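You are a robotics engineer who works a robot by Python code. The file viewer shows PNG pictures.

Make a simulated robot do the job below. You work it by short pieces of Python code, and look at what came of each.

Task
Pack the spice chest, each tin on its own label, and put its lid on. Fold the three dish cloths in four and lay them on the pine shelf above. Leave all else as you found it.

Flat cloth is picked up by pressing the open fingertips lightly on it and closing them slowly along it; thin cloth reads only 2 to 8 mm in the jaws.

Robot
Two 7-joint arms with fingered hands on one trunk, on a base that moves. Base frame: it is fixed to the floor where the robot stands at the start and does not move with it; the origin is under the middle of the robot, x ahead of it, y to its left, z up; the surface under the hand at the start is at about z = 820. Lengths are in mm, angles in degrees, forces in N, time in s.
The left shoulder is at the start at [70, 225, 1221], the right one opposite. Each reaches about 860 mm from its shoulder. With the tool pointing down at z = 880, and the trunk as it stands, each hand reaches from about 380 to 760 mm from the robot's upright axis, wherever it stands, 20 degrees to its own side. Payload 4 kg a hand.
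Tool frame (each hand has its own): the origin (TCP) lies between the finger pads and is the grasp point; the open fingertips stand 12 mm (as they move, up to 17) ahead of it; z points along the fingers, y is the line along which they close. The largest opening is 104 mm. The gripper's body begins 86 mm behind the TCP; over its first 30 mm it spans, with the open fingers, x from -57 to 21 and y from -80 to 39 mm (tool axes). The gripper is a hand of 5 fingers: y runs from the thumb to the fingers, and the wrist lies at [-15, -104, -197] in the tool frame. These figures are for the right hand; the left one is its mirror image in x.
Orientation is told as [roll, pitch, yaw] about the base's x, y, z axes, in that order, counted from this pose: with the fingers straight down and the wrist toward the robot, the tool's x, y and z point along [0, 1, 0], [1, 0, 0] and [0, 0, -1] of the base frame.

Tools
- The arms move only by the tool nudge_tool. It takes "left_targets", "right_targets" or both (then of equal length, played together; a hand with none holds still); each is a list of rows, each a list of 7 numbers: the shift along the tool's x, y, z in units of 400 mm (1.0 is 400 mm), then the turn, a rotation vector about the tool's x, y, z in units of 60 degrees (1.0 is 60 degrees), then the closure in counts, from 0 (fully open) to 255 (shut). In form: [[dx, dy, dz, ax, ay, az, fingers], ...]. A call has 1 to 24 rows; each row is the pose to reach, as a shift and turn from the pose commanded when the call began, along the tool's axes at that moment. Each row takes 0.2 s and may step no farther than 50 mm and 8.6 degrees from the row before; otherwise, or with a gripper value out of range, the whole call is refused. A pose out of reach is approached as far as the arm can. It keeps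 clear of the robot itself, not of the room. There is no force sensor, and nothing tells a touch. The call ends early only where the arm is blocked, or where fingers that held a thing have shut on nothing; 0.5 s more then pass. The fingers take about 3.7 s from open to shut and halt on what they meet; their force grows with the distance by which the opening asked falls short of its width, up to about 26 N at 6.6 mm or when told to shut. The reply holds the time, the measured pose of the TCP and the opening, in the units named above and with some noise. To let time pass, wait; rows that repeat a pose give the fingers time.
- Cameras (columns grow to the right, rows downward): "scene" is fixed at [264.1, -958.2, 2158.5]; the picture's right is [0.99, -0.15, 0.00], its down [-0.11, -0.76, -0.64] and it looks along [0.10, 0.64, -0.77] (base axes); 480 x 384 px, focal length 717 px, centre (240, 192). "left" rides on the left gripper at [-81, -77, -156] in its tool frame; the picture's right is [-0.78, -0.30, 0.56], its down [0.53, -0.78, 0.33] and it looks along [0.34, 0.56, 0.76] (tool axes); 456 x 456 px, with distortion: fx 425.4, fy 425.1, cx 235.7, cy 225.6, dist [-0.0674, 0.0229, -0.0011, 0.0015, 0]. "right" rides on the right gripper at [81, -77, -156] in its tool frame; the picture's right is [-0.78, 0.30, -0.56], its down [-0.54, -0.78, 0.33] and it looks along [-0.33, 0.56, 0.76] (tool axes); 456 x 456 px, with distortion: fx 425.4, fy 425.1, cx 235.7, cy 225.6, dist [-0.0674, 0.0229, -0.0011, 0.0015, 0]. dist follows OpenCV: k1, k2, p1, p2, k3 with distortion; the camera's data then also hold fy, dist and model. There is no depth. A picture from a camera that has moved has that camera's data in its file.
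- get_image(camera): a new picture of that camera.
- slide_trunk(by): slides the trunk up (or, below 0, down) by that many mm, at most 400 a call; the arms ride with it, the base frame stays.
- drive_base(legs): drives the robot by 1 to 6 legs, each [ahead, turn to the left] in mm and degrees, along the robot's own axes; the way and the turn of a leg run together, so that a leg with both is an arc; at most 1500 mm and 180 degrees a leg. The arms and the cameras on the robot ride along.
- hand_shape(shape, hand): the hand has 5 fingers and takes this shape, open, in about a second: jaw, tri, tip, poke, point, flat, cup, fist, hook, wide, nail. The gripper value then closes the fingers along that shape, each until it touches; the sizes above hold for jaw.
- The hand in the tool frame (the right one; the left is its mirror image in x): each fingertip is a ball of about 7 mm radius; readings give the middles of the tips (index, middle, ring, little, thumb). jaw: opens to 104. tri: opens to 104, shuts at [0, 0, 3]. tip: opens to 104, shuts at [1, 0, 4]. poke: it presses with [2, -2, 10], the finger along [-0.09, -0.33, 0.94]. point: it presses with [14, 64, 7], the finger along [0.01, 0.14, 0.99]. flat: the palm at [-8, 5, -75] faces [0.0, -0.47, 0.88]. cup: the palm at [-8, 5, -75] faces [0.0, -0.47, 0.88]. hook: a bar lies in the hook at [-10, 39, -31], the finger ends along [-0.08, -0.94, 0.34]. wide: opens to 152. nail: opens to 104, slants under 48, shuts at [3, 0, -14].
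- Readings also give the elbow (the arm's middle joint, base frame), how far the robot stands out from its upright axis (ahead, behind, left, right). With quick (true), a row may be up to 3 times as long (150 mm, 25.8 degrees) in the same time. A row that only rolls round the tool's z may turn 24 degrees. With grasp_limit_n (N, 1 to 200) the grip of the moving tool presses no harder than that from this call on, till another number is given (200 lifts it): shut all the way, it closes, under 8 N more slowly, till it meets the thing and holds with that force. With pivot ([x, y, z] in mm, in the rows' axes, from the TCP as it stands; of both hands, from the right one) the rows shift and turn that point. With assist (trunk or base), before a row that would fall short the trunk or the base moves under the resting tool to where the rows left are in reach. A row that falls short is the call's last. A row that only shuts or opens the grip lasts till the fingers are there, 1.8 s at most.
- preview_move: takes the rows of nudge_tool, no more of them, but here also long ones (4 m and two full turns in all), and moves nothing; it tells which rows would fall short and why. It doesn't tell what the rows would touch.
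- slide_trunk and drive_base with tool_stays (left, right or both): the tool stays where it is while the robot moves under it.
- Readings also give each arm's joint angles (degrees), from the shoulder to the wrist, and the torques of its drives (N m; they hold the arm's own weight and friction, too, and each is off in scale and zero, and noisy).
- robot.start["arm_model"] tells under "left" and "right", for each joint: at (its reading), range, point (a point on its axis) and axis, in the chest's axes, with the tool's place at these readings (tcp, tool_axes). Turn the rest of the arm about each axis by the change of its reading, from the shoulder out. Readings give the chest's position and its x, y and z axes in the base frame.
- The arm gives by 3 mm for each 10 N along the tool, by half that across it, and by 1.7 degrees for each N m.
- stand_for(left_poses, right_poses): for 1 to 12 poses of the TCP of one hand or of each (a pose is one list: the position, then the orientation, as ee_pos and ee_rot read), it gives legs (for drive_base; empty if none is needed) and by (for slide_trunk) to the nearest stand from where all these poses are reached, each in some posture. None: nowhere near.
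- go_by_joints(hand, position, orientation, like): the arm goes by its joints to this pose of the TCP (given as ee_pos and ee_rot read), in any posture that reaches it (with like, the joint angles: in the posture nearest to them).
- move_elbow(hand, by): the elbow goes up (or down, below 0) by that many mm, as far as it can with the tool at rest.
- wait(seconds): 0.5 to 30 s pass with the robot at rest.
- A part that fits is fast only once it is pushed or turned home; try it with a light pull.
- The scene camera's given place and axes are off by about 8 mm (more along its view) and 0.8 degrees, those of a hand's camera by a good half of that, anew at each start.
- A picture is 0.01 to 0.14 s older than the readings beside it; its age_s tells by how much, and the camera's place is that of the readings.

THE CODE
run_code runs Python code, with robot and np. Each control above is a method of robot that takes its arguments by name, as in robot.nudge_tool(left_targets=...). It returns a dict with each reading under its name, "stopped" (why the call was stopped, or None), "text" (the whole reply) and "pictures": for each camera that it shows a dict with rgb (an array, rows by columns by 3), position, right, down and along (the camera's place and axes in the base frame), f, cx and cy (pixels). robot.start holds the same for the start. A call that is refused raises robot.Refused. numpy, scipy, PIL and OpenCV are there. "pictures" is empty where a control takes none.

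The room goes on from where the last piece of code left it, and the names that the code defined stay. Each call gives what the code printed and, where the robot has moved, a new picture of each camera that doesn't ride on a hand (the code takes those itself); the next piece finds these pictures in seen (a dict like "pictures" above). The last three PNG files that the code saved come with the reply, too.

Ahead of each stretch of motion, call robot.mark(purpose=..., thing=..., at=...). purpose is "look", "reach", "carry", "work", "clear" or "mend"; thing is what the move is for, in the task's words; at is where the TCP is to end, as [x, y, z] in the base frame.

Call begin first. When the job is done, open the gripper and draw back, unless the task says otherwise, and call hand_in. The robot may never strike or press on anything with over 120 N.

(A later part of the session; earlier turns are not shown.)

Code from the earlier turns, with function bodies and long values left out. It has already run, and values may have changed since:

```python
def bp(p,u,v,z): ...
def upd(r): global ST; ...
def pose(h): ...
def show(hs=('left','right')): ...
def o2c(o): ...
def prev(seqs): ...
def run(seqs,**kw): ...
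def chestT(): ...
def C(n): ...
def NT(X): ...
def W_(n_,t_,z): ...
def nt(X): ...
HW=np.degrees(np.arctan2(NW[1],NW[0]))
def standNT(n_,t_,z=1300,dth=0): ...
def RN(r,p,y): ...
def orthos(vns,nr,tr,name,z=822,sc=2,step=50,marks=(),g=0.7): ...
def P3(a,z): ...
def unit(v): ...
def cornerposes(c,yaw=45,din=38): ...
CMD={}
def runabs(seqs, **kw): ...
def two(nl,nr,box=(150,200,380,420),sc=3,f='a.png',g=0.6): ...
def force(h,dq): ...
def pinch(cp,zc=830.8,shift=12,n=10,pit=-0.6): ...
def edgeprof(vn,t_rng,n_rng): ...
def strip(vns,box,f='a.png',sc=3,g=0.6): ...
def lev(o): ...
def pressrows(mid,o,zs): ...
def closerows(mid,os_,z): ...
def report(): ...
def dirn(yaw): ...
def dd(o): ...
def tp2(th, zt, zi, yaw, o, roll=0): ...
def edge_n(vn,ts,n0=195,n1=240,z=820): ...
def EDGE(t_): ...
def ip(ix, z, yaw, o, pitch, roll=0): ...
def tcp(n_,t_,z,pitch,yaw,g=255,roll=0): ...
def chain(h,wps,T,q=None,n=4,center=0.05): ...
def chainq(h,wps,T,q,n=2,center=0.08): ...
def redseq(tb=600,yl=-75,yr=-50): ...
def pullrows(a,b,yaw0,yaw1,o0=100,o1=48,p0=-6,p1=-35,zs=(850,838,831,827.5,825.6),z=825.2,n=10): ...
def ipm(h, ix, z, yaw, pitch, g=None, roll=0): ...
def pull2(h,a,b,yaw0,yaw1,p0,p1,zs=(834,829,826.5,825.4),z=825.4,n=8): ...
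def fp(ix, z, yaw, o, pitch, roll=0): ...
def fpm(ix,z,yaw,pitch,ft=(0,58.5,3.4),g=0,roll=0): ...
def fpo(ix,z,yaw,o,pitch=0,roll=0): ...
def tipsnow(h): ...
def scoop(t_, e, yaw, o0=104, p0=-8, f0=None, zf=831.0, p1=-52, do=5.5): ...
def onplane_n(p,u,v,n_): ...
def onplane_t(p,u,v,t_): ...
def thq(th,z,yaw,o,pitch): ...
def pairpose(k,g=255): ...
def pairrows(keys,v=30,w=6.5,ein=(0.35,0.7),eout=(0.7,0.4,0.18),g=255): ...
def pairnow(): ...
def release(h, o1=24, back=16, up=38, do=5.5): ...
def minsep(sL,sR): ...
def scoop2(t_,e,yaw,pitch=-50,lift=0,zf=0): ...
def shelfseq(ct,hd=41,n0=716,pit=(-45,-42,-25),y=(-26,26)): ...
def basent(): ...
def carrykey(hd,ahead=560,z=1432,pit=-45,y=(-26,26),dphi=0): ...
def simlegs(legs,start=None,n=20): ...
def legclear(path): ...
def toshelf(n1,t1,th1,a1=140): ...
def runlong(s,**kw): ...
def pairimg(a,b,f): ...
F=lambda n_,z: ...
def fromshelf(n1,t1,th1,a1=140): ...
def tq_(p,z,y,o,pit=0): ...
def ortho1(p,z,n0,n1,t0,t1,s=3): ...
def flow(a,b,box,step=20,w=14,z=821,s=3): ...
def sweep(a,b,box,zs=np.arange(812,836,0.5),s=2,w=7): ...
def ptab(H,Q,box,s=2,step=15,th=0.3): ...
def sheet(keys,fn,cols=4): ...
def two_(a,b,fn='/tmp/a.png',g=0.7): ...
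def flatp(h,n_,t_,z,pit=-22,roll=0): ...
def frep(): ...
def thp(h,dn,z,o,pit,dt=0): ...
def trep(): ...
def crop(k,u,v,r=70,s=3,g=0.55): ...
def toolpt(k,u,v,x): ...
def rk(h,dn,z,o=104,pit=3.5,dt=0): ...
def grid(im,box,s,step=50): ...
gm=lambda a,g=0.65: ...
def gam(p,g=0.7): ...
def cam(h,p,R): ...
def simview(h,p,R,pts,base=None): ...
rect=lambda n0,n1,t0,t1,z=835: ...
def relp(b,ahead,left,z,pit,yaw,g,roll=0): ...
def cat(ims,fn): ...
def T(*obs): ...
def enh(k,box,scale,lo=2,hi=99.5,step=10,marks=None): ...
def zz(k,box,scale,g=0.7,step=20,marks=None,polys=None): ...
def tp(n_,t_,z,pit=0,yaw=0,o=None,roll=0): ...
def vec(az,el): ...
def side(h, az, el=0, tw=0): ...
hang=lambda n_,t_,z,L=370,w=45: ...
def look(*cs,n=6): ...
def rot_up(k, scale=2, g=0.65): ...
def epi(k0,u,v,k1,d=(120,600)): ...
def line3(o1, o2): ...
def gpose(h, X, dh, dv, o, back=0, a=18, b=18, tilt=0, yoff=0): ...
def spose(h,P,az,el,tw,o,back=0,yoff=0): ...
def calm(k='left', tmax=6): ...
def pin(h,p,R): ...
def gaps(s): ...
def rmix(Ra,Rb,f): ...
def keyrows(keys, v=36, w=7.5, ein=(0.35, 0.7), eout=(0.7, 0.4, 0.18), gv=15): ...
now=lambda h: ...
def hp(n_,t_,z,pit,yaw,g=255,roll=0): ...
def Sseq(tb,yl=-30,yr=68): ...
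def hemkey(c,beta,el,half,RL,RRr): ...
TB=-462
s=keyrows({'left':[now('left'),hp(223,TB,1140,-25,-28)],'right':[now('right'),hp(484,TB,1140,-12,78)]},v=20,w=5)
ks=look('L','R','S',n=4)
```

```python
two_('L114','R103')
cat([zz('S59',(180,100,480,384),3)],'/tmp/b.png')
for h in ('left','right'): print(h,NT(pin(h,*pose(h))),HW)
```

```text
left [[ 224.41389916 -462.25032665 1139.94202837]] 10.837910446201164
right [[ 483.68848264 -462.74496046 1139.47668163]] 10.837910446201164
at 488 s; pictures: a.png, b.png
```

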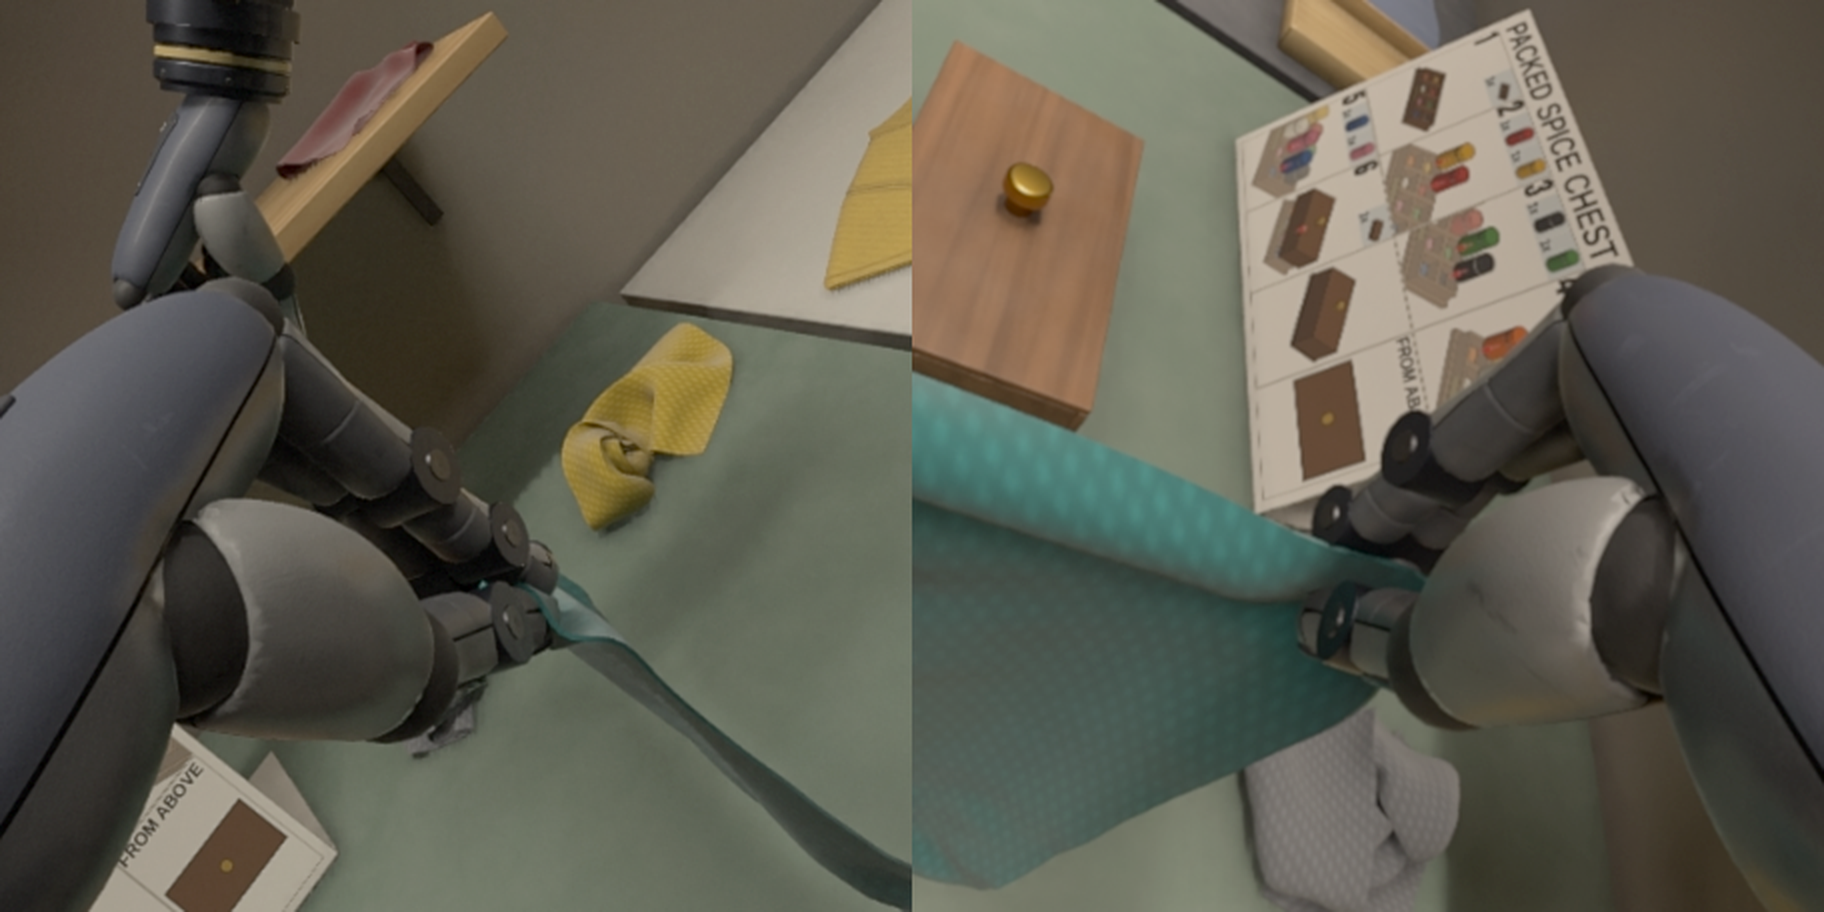

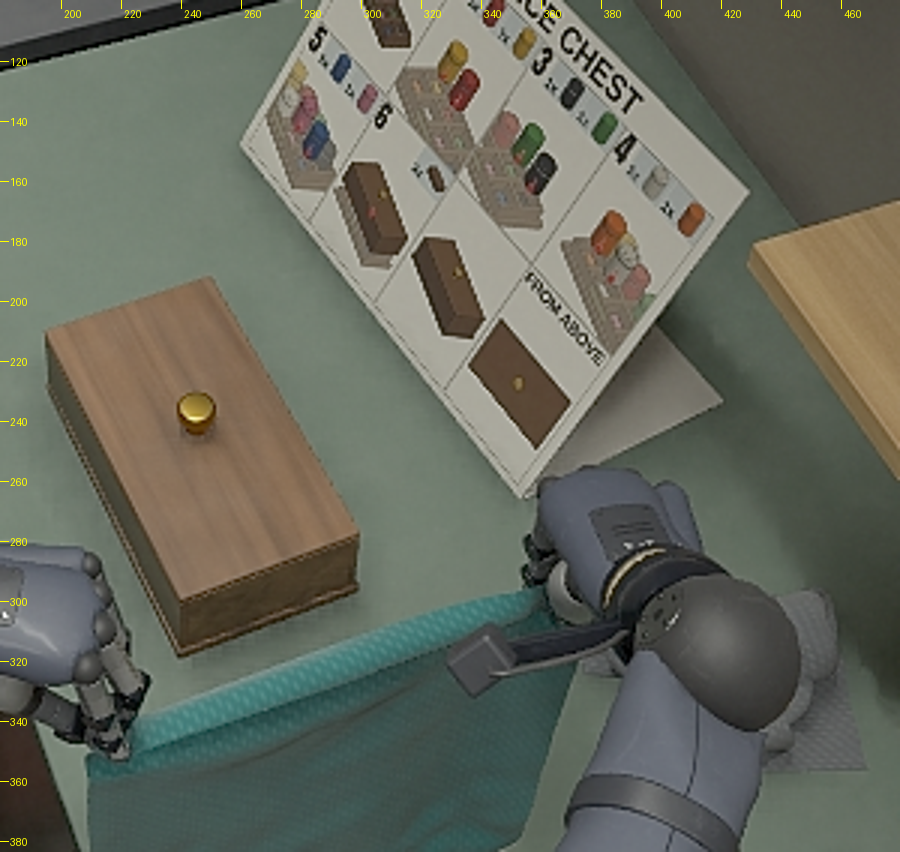

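```python
TB=-462
KL=[now('left')]+[hp(223,t,z,p,y) for t,z,p,y in [(TB-14,1116,-25,-28),(TB-46,1078,-24,-27),(TB-100,1020,-22,-26),(TB-150,968,-20,-25),(TB-190,928,-20,-25)]]
KR=[now('right')]+[hp(484,t,z,p,y) for t,z,p,y in [(TB-14,1116,-12,78),(TB-46,1078,-13,78),(TB-100,1020,-14,78),(TB-150,968,-15,78),(TB-190,928,-15,78)]]
s1=keyrows({'left':KL,'right':KR},v=22)
print(len(s1['left']),gaps(s1)); print(prev(s1))
KL2=[KL[-1]]+[hp(223,t,z,p,y) for t,z,p,y in [(TB-150,925,-18,-25),(TB-90,895,-14,-25),(TB-50,862,-12,-25),(TB-28,836,-10,-25)]]
KR2=[KR[-1]]+[hp(484,t,z,p,y) for t,z,p,y in [(TB-150,925,-12,78),(TB-90,895,-7,78),(TB-50,862,-3,78),(TB-28,836,0,78)]]
s2=keyrows({'left':KL2,'right':KR2},v=22)
print(prev({h:s1[h]+s2[h] for h in s1}))
```

```text
16 [260, 261, 261, 261, 261, 261, 261, 261, 261, 261, 261, 261, 261, 261, 261, 261]
every row is in reach
every row is in reach
at 488 s; pictures: scene
```

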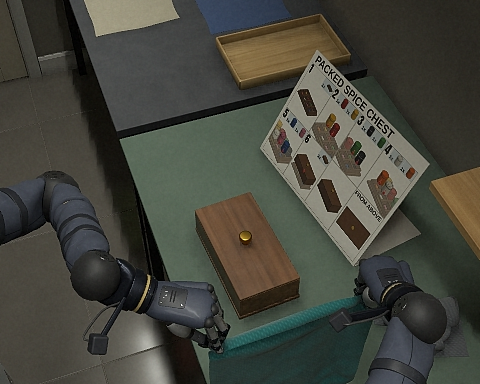

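```python
robot.mark(purpose='work',thing='teal dish cloth',at=s1['right'][-1][0].tolist())
CMD.clear()
r=runabs(s1); show()
look('S','L','R'); two_('L115','R104'); cat([zz('S60',(180,200,480,384),4)],'/tmp/b.png')
```

```text
left [341.3, -598.3, 932.5] [0.2, -20.0, -14.2] open 0.0 q [42, -10, -92, 92, -7, -67, 65] elb [72.0, -255.0, 1060.0]
right [598.1, -548.0, 931.9] [0.2, -14.9, 89.0] open 0.0 q [58, 53, -72, 54, -45, 57, 94] elb [341.0, -820.0, 1192.0]
base [-108.7, -521.5, 28.6] chest [-108.0, -519.9, 1300.0] t 491.7
['S60', 'L115', 'R104']
at 492 s; pictures: scene, a.png, b.png
```

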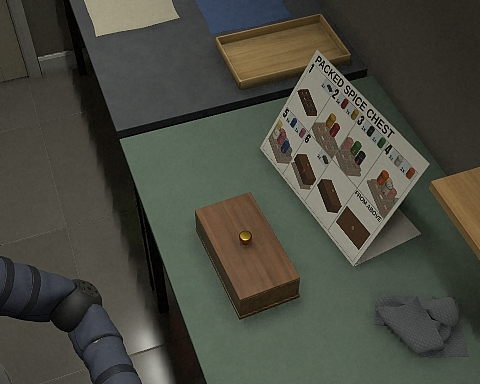

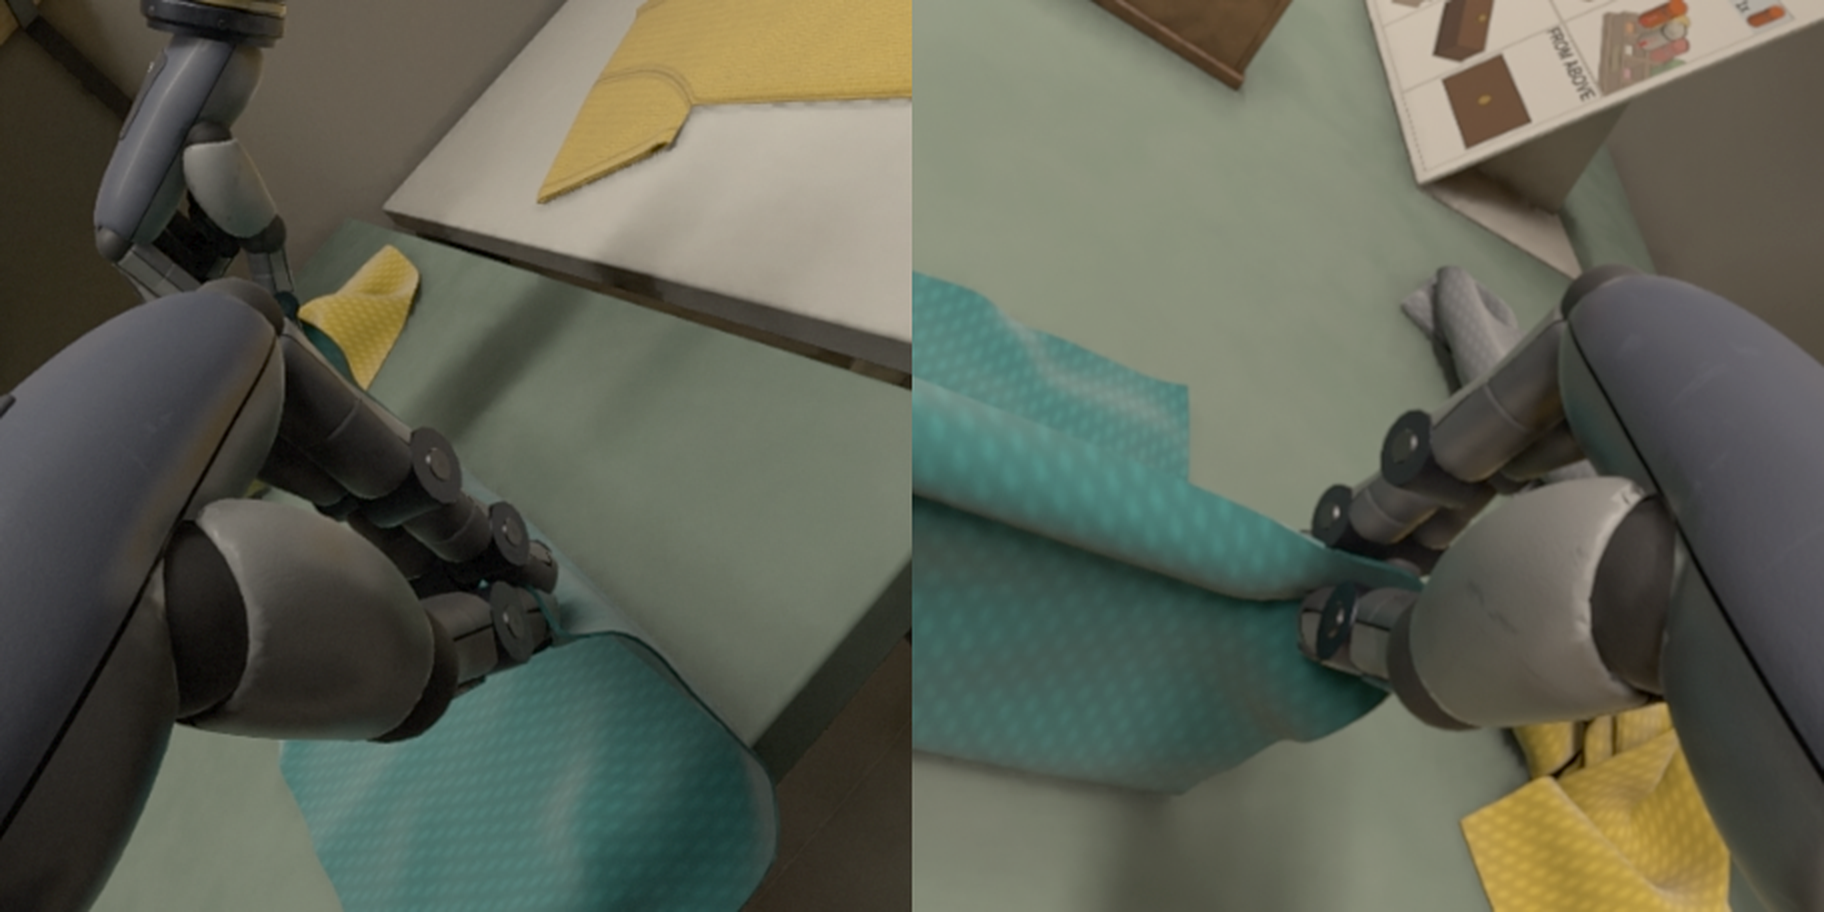

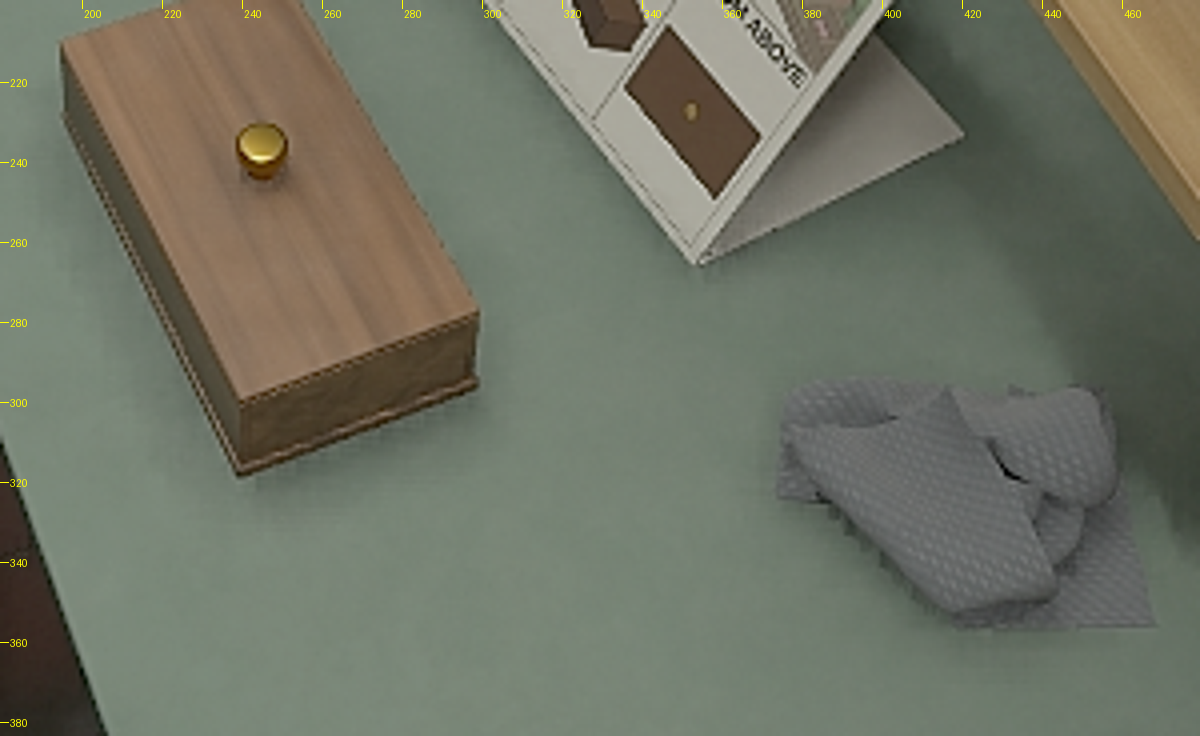

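```python
a=ortho1(C('L115'),822,150,560,-760,-400,2); b=ortho1(C('R104'),822,150,560,-760,-400,2)
try:
    cat([grid(a,150,560,-760,-400,2),grid(b,150,560,-760,-400,2)],'/tmp/a.png')
except Exception as e: print(e)
for u,v in [(138,192),(138,240),(118,190),(60,165),(40,148),(2,136),(135,396),(2,376)]: print((u,v),NT(bp(C('R104'),u,v,822)).round())
for u,v in [(140,372),(141,388),(171,455),(388,410),(378,378)]: print((u,v),NT(bp(C('L115'),u,v,822)).round())
```

```text
grid() takes from 3 to 4 positional arguments but 6 were given
(138, 192) [[ 481. -500.  822.]]
(138, 240) [[ 488. -547.  822.]]
(118, 190) [[ 464. -508.  822.]]
(60, 165) [[ 417. -510.  822.]]
(40, 148) [[ 400. -502.  822.]]
(2, 136) [[ 374. -508.  822.]]
(135, 396) [[ 501. -662.  822.]]
(2, 376) [[ 425. -668.  822.]]
(140, 372) [[ 407. -512.  822.]]
(141, 388) [[ 389. -508.  822.]]
(171, 455) [[ 304. -514.  822.]]
(388, 410) [[ 204. -653.  822.]]
(378, 378) [[ 221. -663.  822.]]
at 492 s; pictures: none, as the robot has not moved
```

```python
box=(150,560,-760,-400)
cat([grid(gm(ortho1(C(k),822,*box,2)),box,2) for k in ('L115','R104')],'/tmp/a.png')
```

```text
at 492 s; pictures: a.png
```

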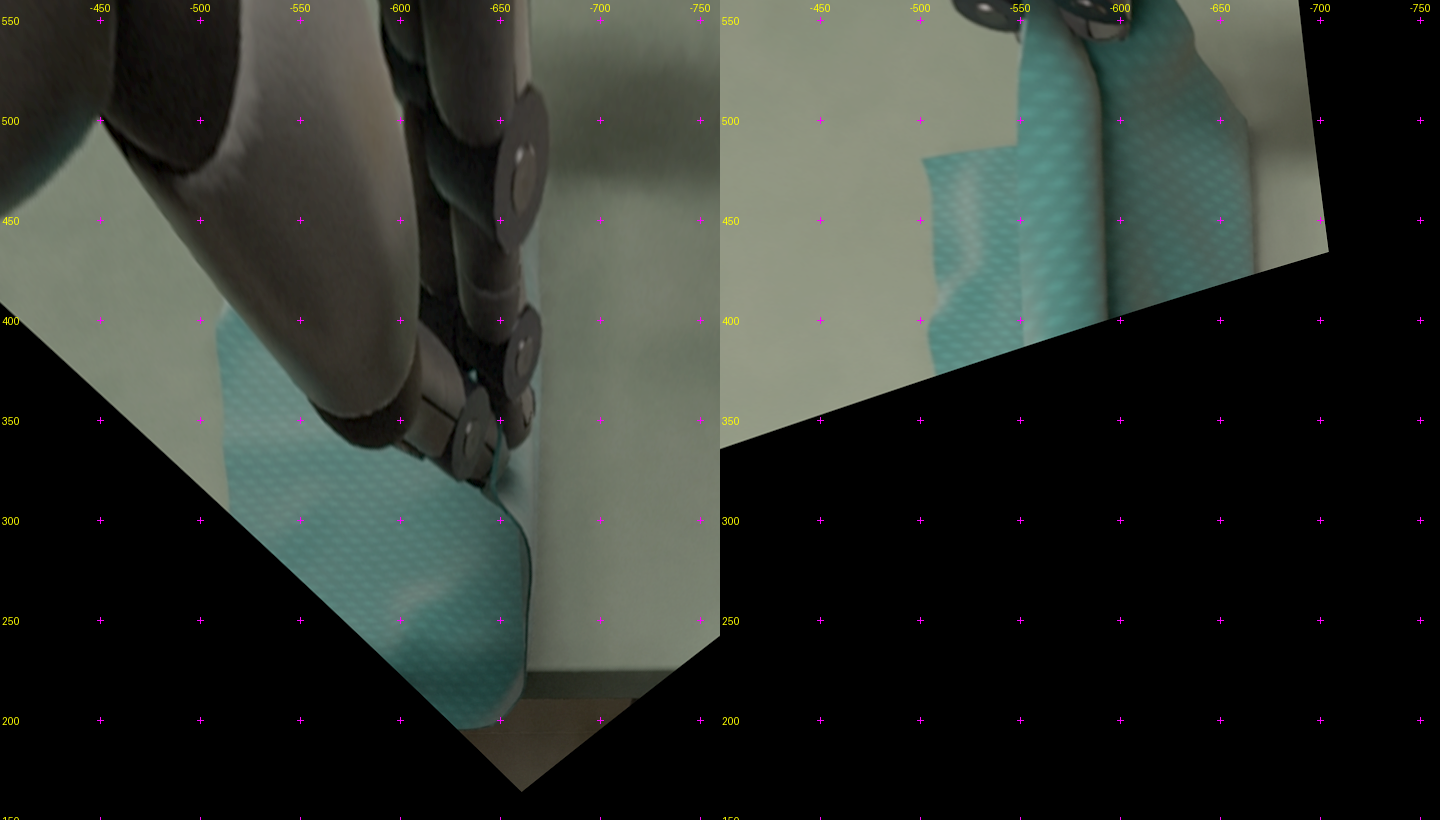

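```python
KL2=[(*CMD['left'],255)]+[hp(n_,t,z,p,y) for n_,t,z,p,y in [(221,-622,922,-18,-25),(217,-578,892,-14,-25),(214,-550,862,-12,-25),(213,-536,838,-10,-25)]]
KR2=[(*CMD['right'],255)]+[hp(n_,t,z,p,y) for n_,t,z,p,y in [(482,-622,922,-12,78),(478,-578,892,-7,78),(475,-550,862,-3,78),(474,-536,838,0,78)]]
s2=keyrows({'left':KL2,'right':KR2},v=18)
print(len(s2['left']),gaps(s2),prev(s2))
robot.mark(purpose='work',thing='teal dish cloth',at=s2['right'][-1][0].tolist())
r=runabs(s2); show()
look('S','L','R'); two_('L116','R105')
cat([grid(gm(ortho1(C(k),824,*box,2)),box,2) for k in ('L116','R105')],'/tmp/b.png')
```

```text
12 [261, 261, 261, 261, 261, 261, 261, 261, 261, 261, 261, 261] every row is in reach
left [310.7, -485.9, 843.4] [0.3, -10.3, -14.1] open 0.0 q [41, 7, -93, 95, 0, -59, 62] elb [29.0, -169.0, 1052.0]
right [565.9, -434.3, 842.0] [0.2, 0.1, 89.0] open 0.0 q [62, 35, -86, 48, -62, 45, 112] elb [361.0, -717.0, 1169.0]
base [-108.7, -521.6, 28.6] chest [-108.3, -519.6, 1300.6] t 494.9
['S61', 'L116', 'R105']
at 495 s; pictures: scene, a.png, b.png
```

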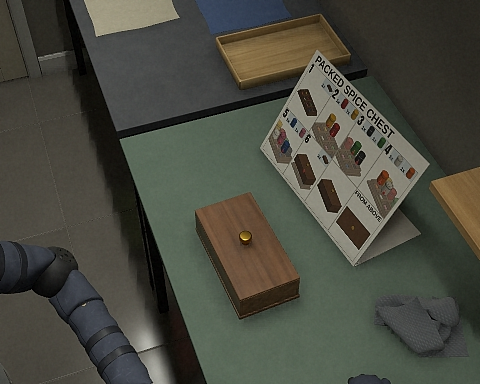

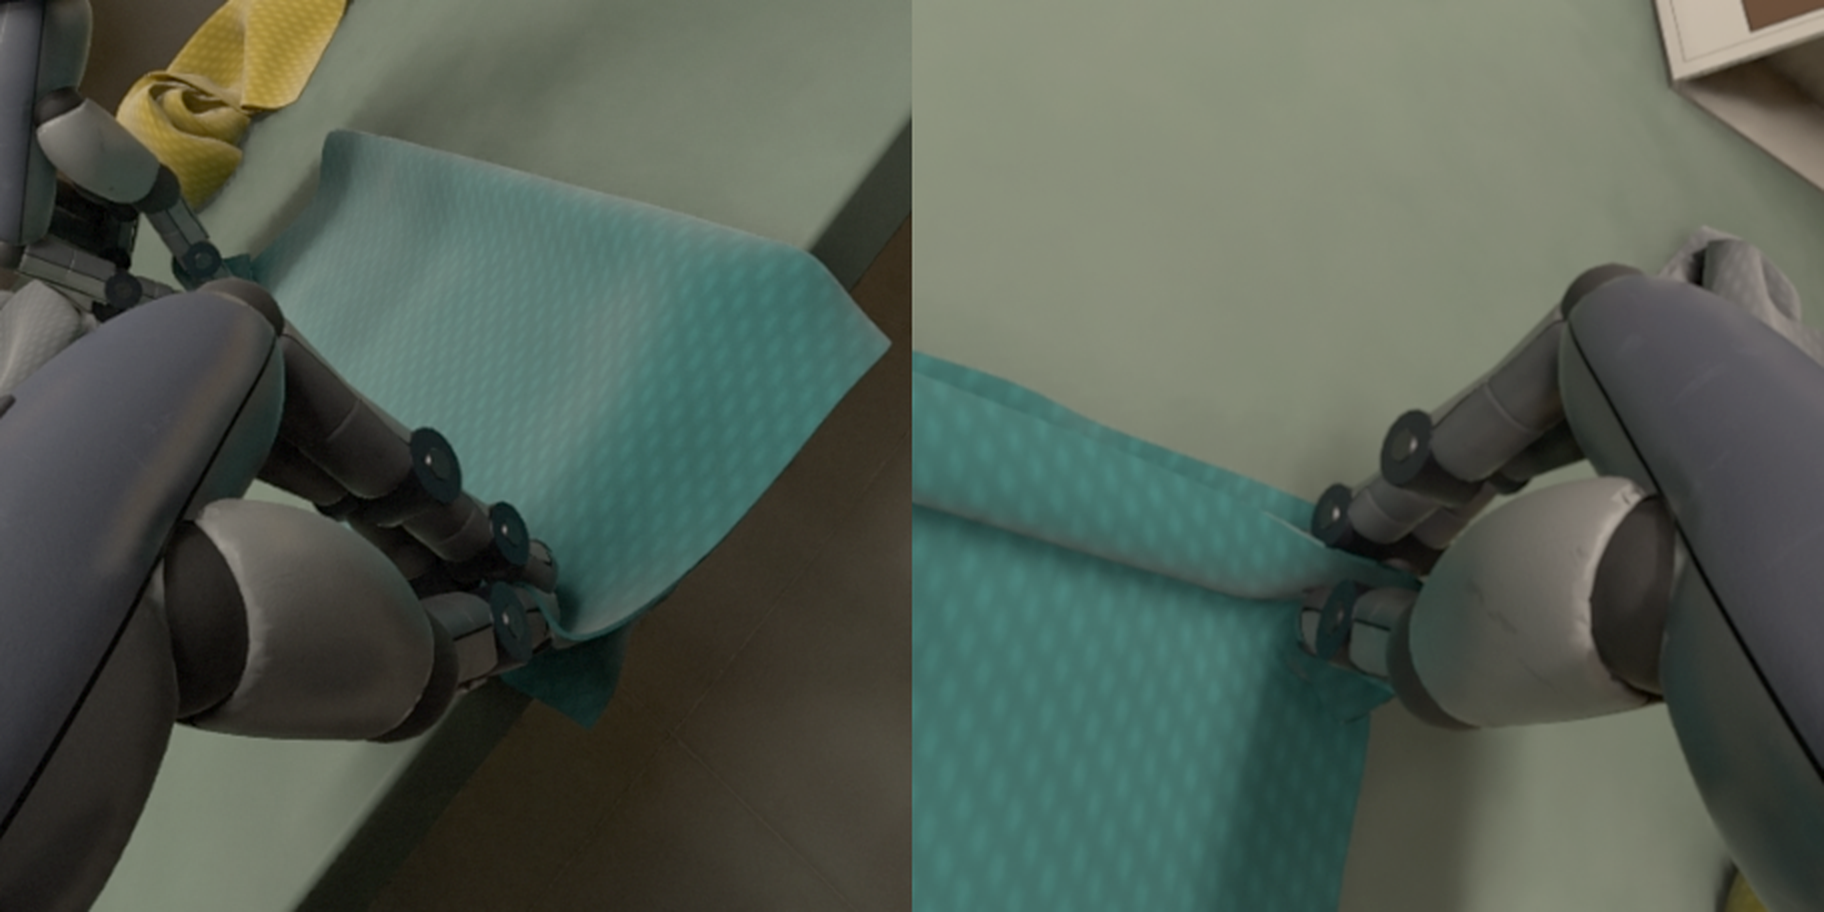

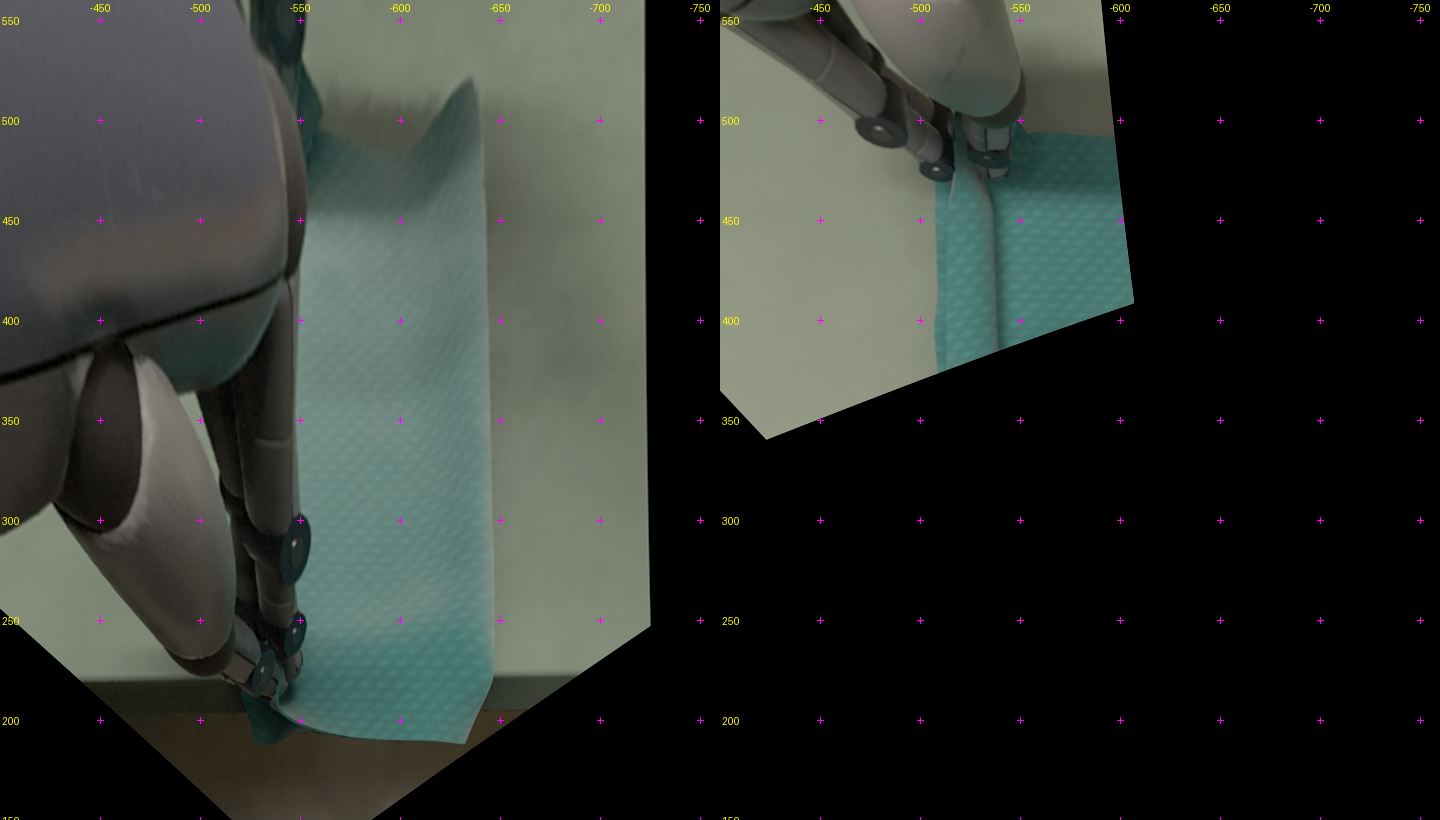

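```python
e=224
Tn=chestT()
wR=[('rel',hp(474,-505,900,0,78)),('a',hp(420,-540,960,-12,66)),('b',hp(320,-590,970,-28,48)),('c',hp(200,-630,930,-42,32)),('pre',thq((e-75,-629),800,26,55,-50)),('in',scoop2(-629,e,26)[0]),('end',scoop2(-629,e,26)[-1]),('up',hp(260,-629,1000,-48,26)),('up2',hp(330,-629,1200,-45,26))]
chain('right',wR,Tn)
wL=[('rel',hp(190,-525,880,-20,-25)),('pre',thq((e-75,-523),800,-26,55,-50)),('in',scoop2(-523,e,-26)[0]),('end',scoop2(-523,e,-26)[-1]),('up',hp(260,-523,1000,-48,-26)),('up2',hp(330,-523,1200,-45,-26))]
chain('left',wL,Tn)
for bn,bt,th,z in [(-260,-540,5,1300),(-300,-560,0,1300),(-300,-500,0,1300),(-300,-520,10,1300)]:
    print(bn,bt,th); Tt=standNT(bn,bt,z,th)
    chain('right',wR[2:],Tt); chain('left',wL[1:],Tt)
```

```text
r rel      [ 474. -504.  904.] q [69, 37, -88, 58, -67, 46, 125] marg 47 elb [ 230. -782. 1202.] wr [ 467. -609. 1101.]  0 0
r a        [ 420. -539.  964.] q [71, 59, -93, 91, -74, 25, 146] marg 25 elb [ 178. -893. 1239.] wr [ 376. -676. 1136.]  0 0
r b        [ 320. -590.  974.] q [-13, 25, 12, 122, -120, 52, 148] marg 22 elb [ -73. -836. 1007.] wr [ 207. -738. 1099.]  0 0
r c        [ 199. -631.  934.] q [-46, 2, 19, 128, -88, 28, 99] marg 15 elb [-278. -770. 1058.] wr [  29. -755. 1011.]  0 0
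r pre      [ 167. -620.  828.] q [-43, -6, 15, 103, -42, 38, 41] marg 17 elb [-280. -719. 1048.] wr [ -22. -729.  875.]  0 0
r in       [ 213. -621.  812.] q [-37, 3, 10, 97, -30, 32, 34] marg 26 elb [-237. -758. 1025.] wr [  24. -730.  859.]  0 0
r end      [ 214. -628.  829.] q [-39, 7, 8, 101, -23, 28, 30] marg 26 elb [-239. -782. 1034.] wr [  24. -737.  876.]  0 0
r up       [ 258. -630. 1004.] q [-44, 28, 9, 134, -17, -7, 43] marg 9 elb [-201. -889. 1076.] wr [  70. -738. 1058.]  0 0
r up2      [ 328. -630. 1204.] q [-40, 73, 38, 144, 17, -36, 63] marg 0 elb [  -16. -1001.  1226.] wr [ 156. -746. 1269.] ERR 9 2
l rel      [ 190. -525.  884.] q [34, 13, -90, 107, -14, -59, 62] marg 36 elb [ -47. -145. 1031.] wr [  46. -441. 1034.]  0 0
l pre      [ 167. -532.  828.] q [11, 16, -83, 87, -94, -38, 114] marg 38 elb [-165. -169.  984.] wr [ -22. -423.  875.]  0 0
l in       [ 213. -531.  812.] q [17, 11, -85, 77, -94, -38, 122] marg 34 elb [-124. -181.  989.] wr [  24. -422.  859.]  0 0
l end      [ 214. -524.  829.] q [17, 14, -83, 82, -91, -36, 117] marg 36 elb [-129. -170.  990.] wr [  24. -415.  876.]  0 0
l up       [ 258. -522. 1004.] q [25, 15, -74, 110, -37, -39, 64] marg 33 elb [ -86. -149. 1010.] wr [  70. -414. 1058.]  0 0
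l up2      [ 328. -522. 1204.] q [58, 7, -66, 114, 4, -60, 51] marg 29 elb [  59. -150. 1130.] wr [ 143. -415. 1270.]  0 0
-260 -540 5
r b        [ 320. -590.  974.] q [84, 48, -119, 103, -31, -17, 116] marg 28 elb [  81. -969. 1264.] wr [ 207. -738. 1099.]  0 0
r c        [ 199. -631.  934.] q [28, 60, -82, 121, -60, -42, 110] marg 23 elb [  -58. -1024.  1139.] wr [  29. -755. 1011.]  0 0
r pre      [ 167. -620.  828.] q [10, 44, -77, 98, -91, -52, 129] marg 43 elb [-105. -969. 1054.] wr [ -22. -729.  875.]  0 0
r in       [ 213. -621.  812.] q [14, 41, -75, 90, -92, -48, 135] marg 37 elb [ -85. -953. 1047.] wr [  24. -730.  859.]  0 0
r end      [ 214. -628.  829.] q [13, 43, -73, 94, -91, -47, 132] marg 39 elb [ -89. -964. 1055.] wr [  24. -737.  876.]  0 0
r up       [ 258. -630. 1004.] q [18, 54, -58, 123, -47, -38, 94] marg 21 elb [  -75. -1009.  1107.] wr [  70. -738. 1058.]  0 0
r up2      [ 328. -630. 1204.] q [56, 58, -57, 128, 12, -48, 64] marg 15 elb [   16. -1012.  1202.] wr [ 143. -737. 1269.]  0 0
l pre      [ 167. -532.  828.] q [17, 28, -82, 91, -87, -46, 119] marg 50 elb [-130. -166. 1013.] wr [ -22. -423.  875.]  0 0
l in       [ 213. -531.  812.] q [20, 24, -79, 81, -91, -41, 127] marg 45 elb [-112. -186. 1010.] wr [  24. -422.  859.]  0 0
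l end      [ 214. -524.  829.] q [19, 26, -76, 86, -89, -39, 123] marg 48 elb [-120. -175. 1012.] wr [  24. -415.  876.]  0 0
l up       [ 258. -522. 1004.] q [27, 31, -66, 114, -37, -38, 74] marg 30 elb [ -83. -144. 1044.] wr [  70. -414. 1058.]  0 0
l up2      [ 328. -522. 1204.] q [60, 29, -62, 117, 9, -55, 56] marg 27 elb [  39. -144. 1160.] wr [ 143. -415. 1270.]  0 0
-300 -560 0
r b        [ 320. -590.  974.] q [83, 34, -117, 89, -34, -11, 123] marg 30 elb [  51. -954. 1258.] wr [ 207. -738. 1099.]  0 0
r c        [ 199. -631.  934.] q [35, 49, -82, 112, -51, -35, 103] marg 31 elb [  -94. -1021.  1113.] wr [  29. -755. 1011.]  0 0
r pre      [ 167. -620.  828.] q [15, 36, -74, 91, -91, -43, 128] marg 43 elb [-153. -963. 1033.] wr [ -22. -729.  875.]  0 0
r in       [ 213. -621.  812.] q [21, 32, -76, 81, -93, -41, 136] marg 36 elb [-121. -944. 1032.] wr [  24. -730.  859.]  0 0
r end      [ 214. -628.  829.] q [21, 35, -75, 86, -90, -40, 133] marg 39 elb [-124. -956. 1038.] wr [  24. -737.  876.]  0 0
r up       [ 258. -630. 1004.] q [29, 43, -62, 113, -39, -33, 86] marg 31 elb [-100. -997. 1083.] wr [  70. -738. 1058.]  0 0
r up2      [ 328. -630. 1204.] q [65, 45, -65, 115, 13, -44, 62] marg 28 elb [   -2. -1003.  1203.] wr [ 143. -737. 1269.]  0 0
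l pre      [ 167. -532.  828.] q [18, 32, -79, 90, -86, -45, 124] marg 48 elb [-136. -176. 1026.] wr [ -22. -423.  875.]  0 0
l in       [ 213. -531.  812.] q [21, 28, -76, 80, -90, -41, 131] marg 40 elb [-116. -197. 1022.] wr [  24. -422.  859.]  0 0
l end      [ 214. -524.  829.] q [20, 30, -74, 84, -89, -39, 128] marg 43 elb [-123. -186. 1025.] wr [  24. -415.  876.]  0 0
l up       [ 258. -522. 1004.] q [29, 37, -62, 111, -37, -36, 81] marg 32 elb [ -91. -148. 1066.] wr [  70. -414. 1058.]  0 0
l up2      [ 328. -522. 1204.] q [63, 38, -63, 114, 11, -49, 59] marg 30 elb [  15. -145. 1185.] wr [ 143. -415. 1270.]  0 0
-300 -500 0
r b        [ 320. -590.  974.] q [78, 43, -109, 90, -49, -3, 130] marg 38 elb [  16. -937. 1242.] wr [ 207. -738. 1099.]  0 0
r c        [ 199. -631.  934.] q [30, 57, -76, 112, -61, -28, 114] marg 31 elb [-128. -992. 1135.] wr [  29. -755. 1011.]  0 0
r pre      [ 167. -620.  828.] q [15, 44, -74, 92, -96, -43, 138] marg 34 elb [-159. -939. 1059.] wr [ -22. -729.  875.]  0 0
r in       [ 213. -621.  812.] q [24, 40, -80, 82, -96, -44, 145] marg 27 elb [-121. -921. 1058.] wr [  24. -730.  859.]  0 0
r end      [ 214. -628.  829.] q [24, 42, -80, 86, -93, -43, 143] marg 29 elb [-122. -933. 1068.] wr [  24. -737.  876.]  0 0
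r up       [ 258. -630. 1004.] q [29, 53, -62, 113, -46, -29, 99] marg 30 elb [-119. -978. 1118.] wr [  70. -738. 1058.]  0 0
r up2      [ 328. -630. 1204.] q [70, 56, -71, 116, 15, -35, 66] marg 28 elb [ -38. -987. 1237.] wr [ 143. -737. 1269.]  0 0
l pre      [ 167. -532.  828.] q [19, 24, -80, 86, -82, -47, 118] marg 46 elb [-124. -161. 1008.] wr [ -22. -423.  875.]  0 0
l in       [ 213. -531.  812.] q [21, 20, -76, 76, -88, -42, 125] marg 42 elb [-110. -183. 1006.] wr [  24. -422.  859.]  0 0
l end      [ 214. -524.  829.] q [20, 21, -73, 81, -86, -39, 121] marg 44 elb [-118. -172. 1006.] wr [  24. -415.  876.]  0 0
l up       [ 258. -522. 1004.] q [29, 27, -62, 108, -36, -39, 73] marg 36 elb [ -78. -141. 1039.] wr [  70. -414. 1058.]  0 0
l up2      [ 328. -522. 1204.] q [60, 26, -59, 110, 7, -55, 54] marg 33 elb [  38. -146. 1155.] wr [ 143. -415. 1270.]  0 0
-300 -520 10
r b        [ 320. -590.  974.] q [80, 56, -113, 99, -38, -10, 121] marg 34 elb [  47. -953. 1256.] wr [ 207. -738. 1099.]  0 0
r c        [ 199. -631.  934.] q [26, 66, -78, 118, -63, -40, 119] marg 26 elb [  -71. -1005.  1164.] wr [  29. -755. 1011.]  0 0
r pre      [ 167. -620.  828.] q [10, 49, -73, 96, -90, -53, 134] marg 37 elb [-108. -954. 1072.] wr [ -22. -729.  875.]  0 0
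r in       [ 213. -621.  812.] q [14, 45, -73, 87, -92, -49, 140] marg 31 elb [ -89. -936. 1063.] wr [  24. -730.  859.]  0 0
r end      [ 214. -628.  829.] q [13, 48, -71, 91, -90, -48, 139] marg 33 elb [ -92. -947. 1073.] wr [  24. -737.  876.]  0 0
r up       [ 258. -630. 1004.] q [17, 61, -54, 120, -50, -36, 104] marg 24 elb [ -83. -996. 1138.] wr [  70. -738. 1058.]  0 0
r up2      [ 328. -630. 1204.] q [55, 67, -56, 124, 14, -40, 66] marg 20 elb [  -17. -1000.  1227.] wr [ 143. -737. 1269.]  0 0
l pre      [ 167. -532.  828.] q [21, 18, -80, 82, -88, -38, 121] marg 41 elb [-171. -182. 1003.] wr [ -22. -423.  875.]  0 0
l in       [ 213. -531.  812.] q [26, 14, -82, 70, -92, -37, 131] marg 36 elb [-137. -202. 1009.] wr [  24. -422.  859.]  0 0
l end      [ 214. -524.  829.] q [26, 16, -79, 75, -89, -35, 127] marg 39 elb [-142. -190. 1011.] wr [  24. -415.  876.]  0 0
l up       [ 258. -522. 1004.] q [36, 21, -70, 101, -34, -34, 74] marg 42 elb [-101. -154. 1049.] wr [  70. -414. 1058.]  0 0
l up2      [ 328. -522. 1204.] q [67, 18, -68, 102, 10, -47, 57] marg 41 elb [   7. -149. 1184.] wr [ 143. -415. 1270.]  0 0
at 495 s; pictures: none, as the robot has not moved
```

```python
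def release_f(h,o1=24,fwd=22,up=70,do=5.5,pre=np.zeros(3)):
    # open with the thumb at rest and the fingers moving off, then lift away on the fingers' side
    p,R=CMD[h]; th=p+R@np.array([0,-7.5,2.5])+pre; y=R[:,1].copy(); y[2]=0; y=unit(y); rows=[]
    for o in np.linspace(0,o1,int(np.ceil(o1/do))+1)[1:]: rows.append((th-R@np.array([0,-(o/2+7.5),2.5]),R,o2c(o)))
    p1=rows[-1][0]
    for b,u,o in [(0.4,0.12,4),(0.8,0.45,9),(1,0.85,14),(1,1,16)]: rows.append((p1+y*fwd*b+[0,0,up*u],R,o2c(o1+o)))
    return rows
d=W_(0,-5,-2)
preL=(CMD['left'][0]+d,CMD['left'][1],255); preR=(CMD['right'][0]+d,CMD['right'][1],255)
sv=dict(CMD); CMD['left']=preL[:2]; CMD['right']=preR[:2]
s={'left':[preL]+release('left',back=22,up=55),'right':[preR]+release_f('right',up=85)}
CMD.update(sv)
print(prev(s))
robot.mark(purpose='clear',thing='teal dish cloth',at=s['right'][-1][0].tolist())
r=runabs(s); show()
look('L','R'); two_('L117','R106')
cat([grid(gm(ortho1(C(k),823,*box,2)),box,2) for k in ('L117','R106')],'/tmp/b.png')
```

```text
every row is in reach
left [277.5, -483.1, 897.5] [0.1, -9.9, -14.3] open 38.9 q [44, 10, -93, 109, 3, -70, 62] elb [30.0, -148.0, 1062.0]
right [569.0, -406.3, 924.8] [-0.1, 0.2, 89.0] open 40.6 q [72, 38, -90, 58, -66, 47, 125] elb [376.0, -725.0, 1214.0]
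base [-108.7, -521.6, 28.6] chest [-108.0, -519.6, 1299.8] t 497.4
['L117', 'R106']
at 497 s; pictures: scene, a.png, b.png
```

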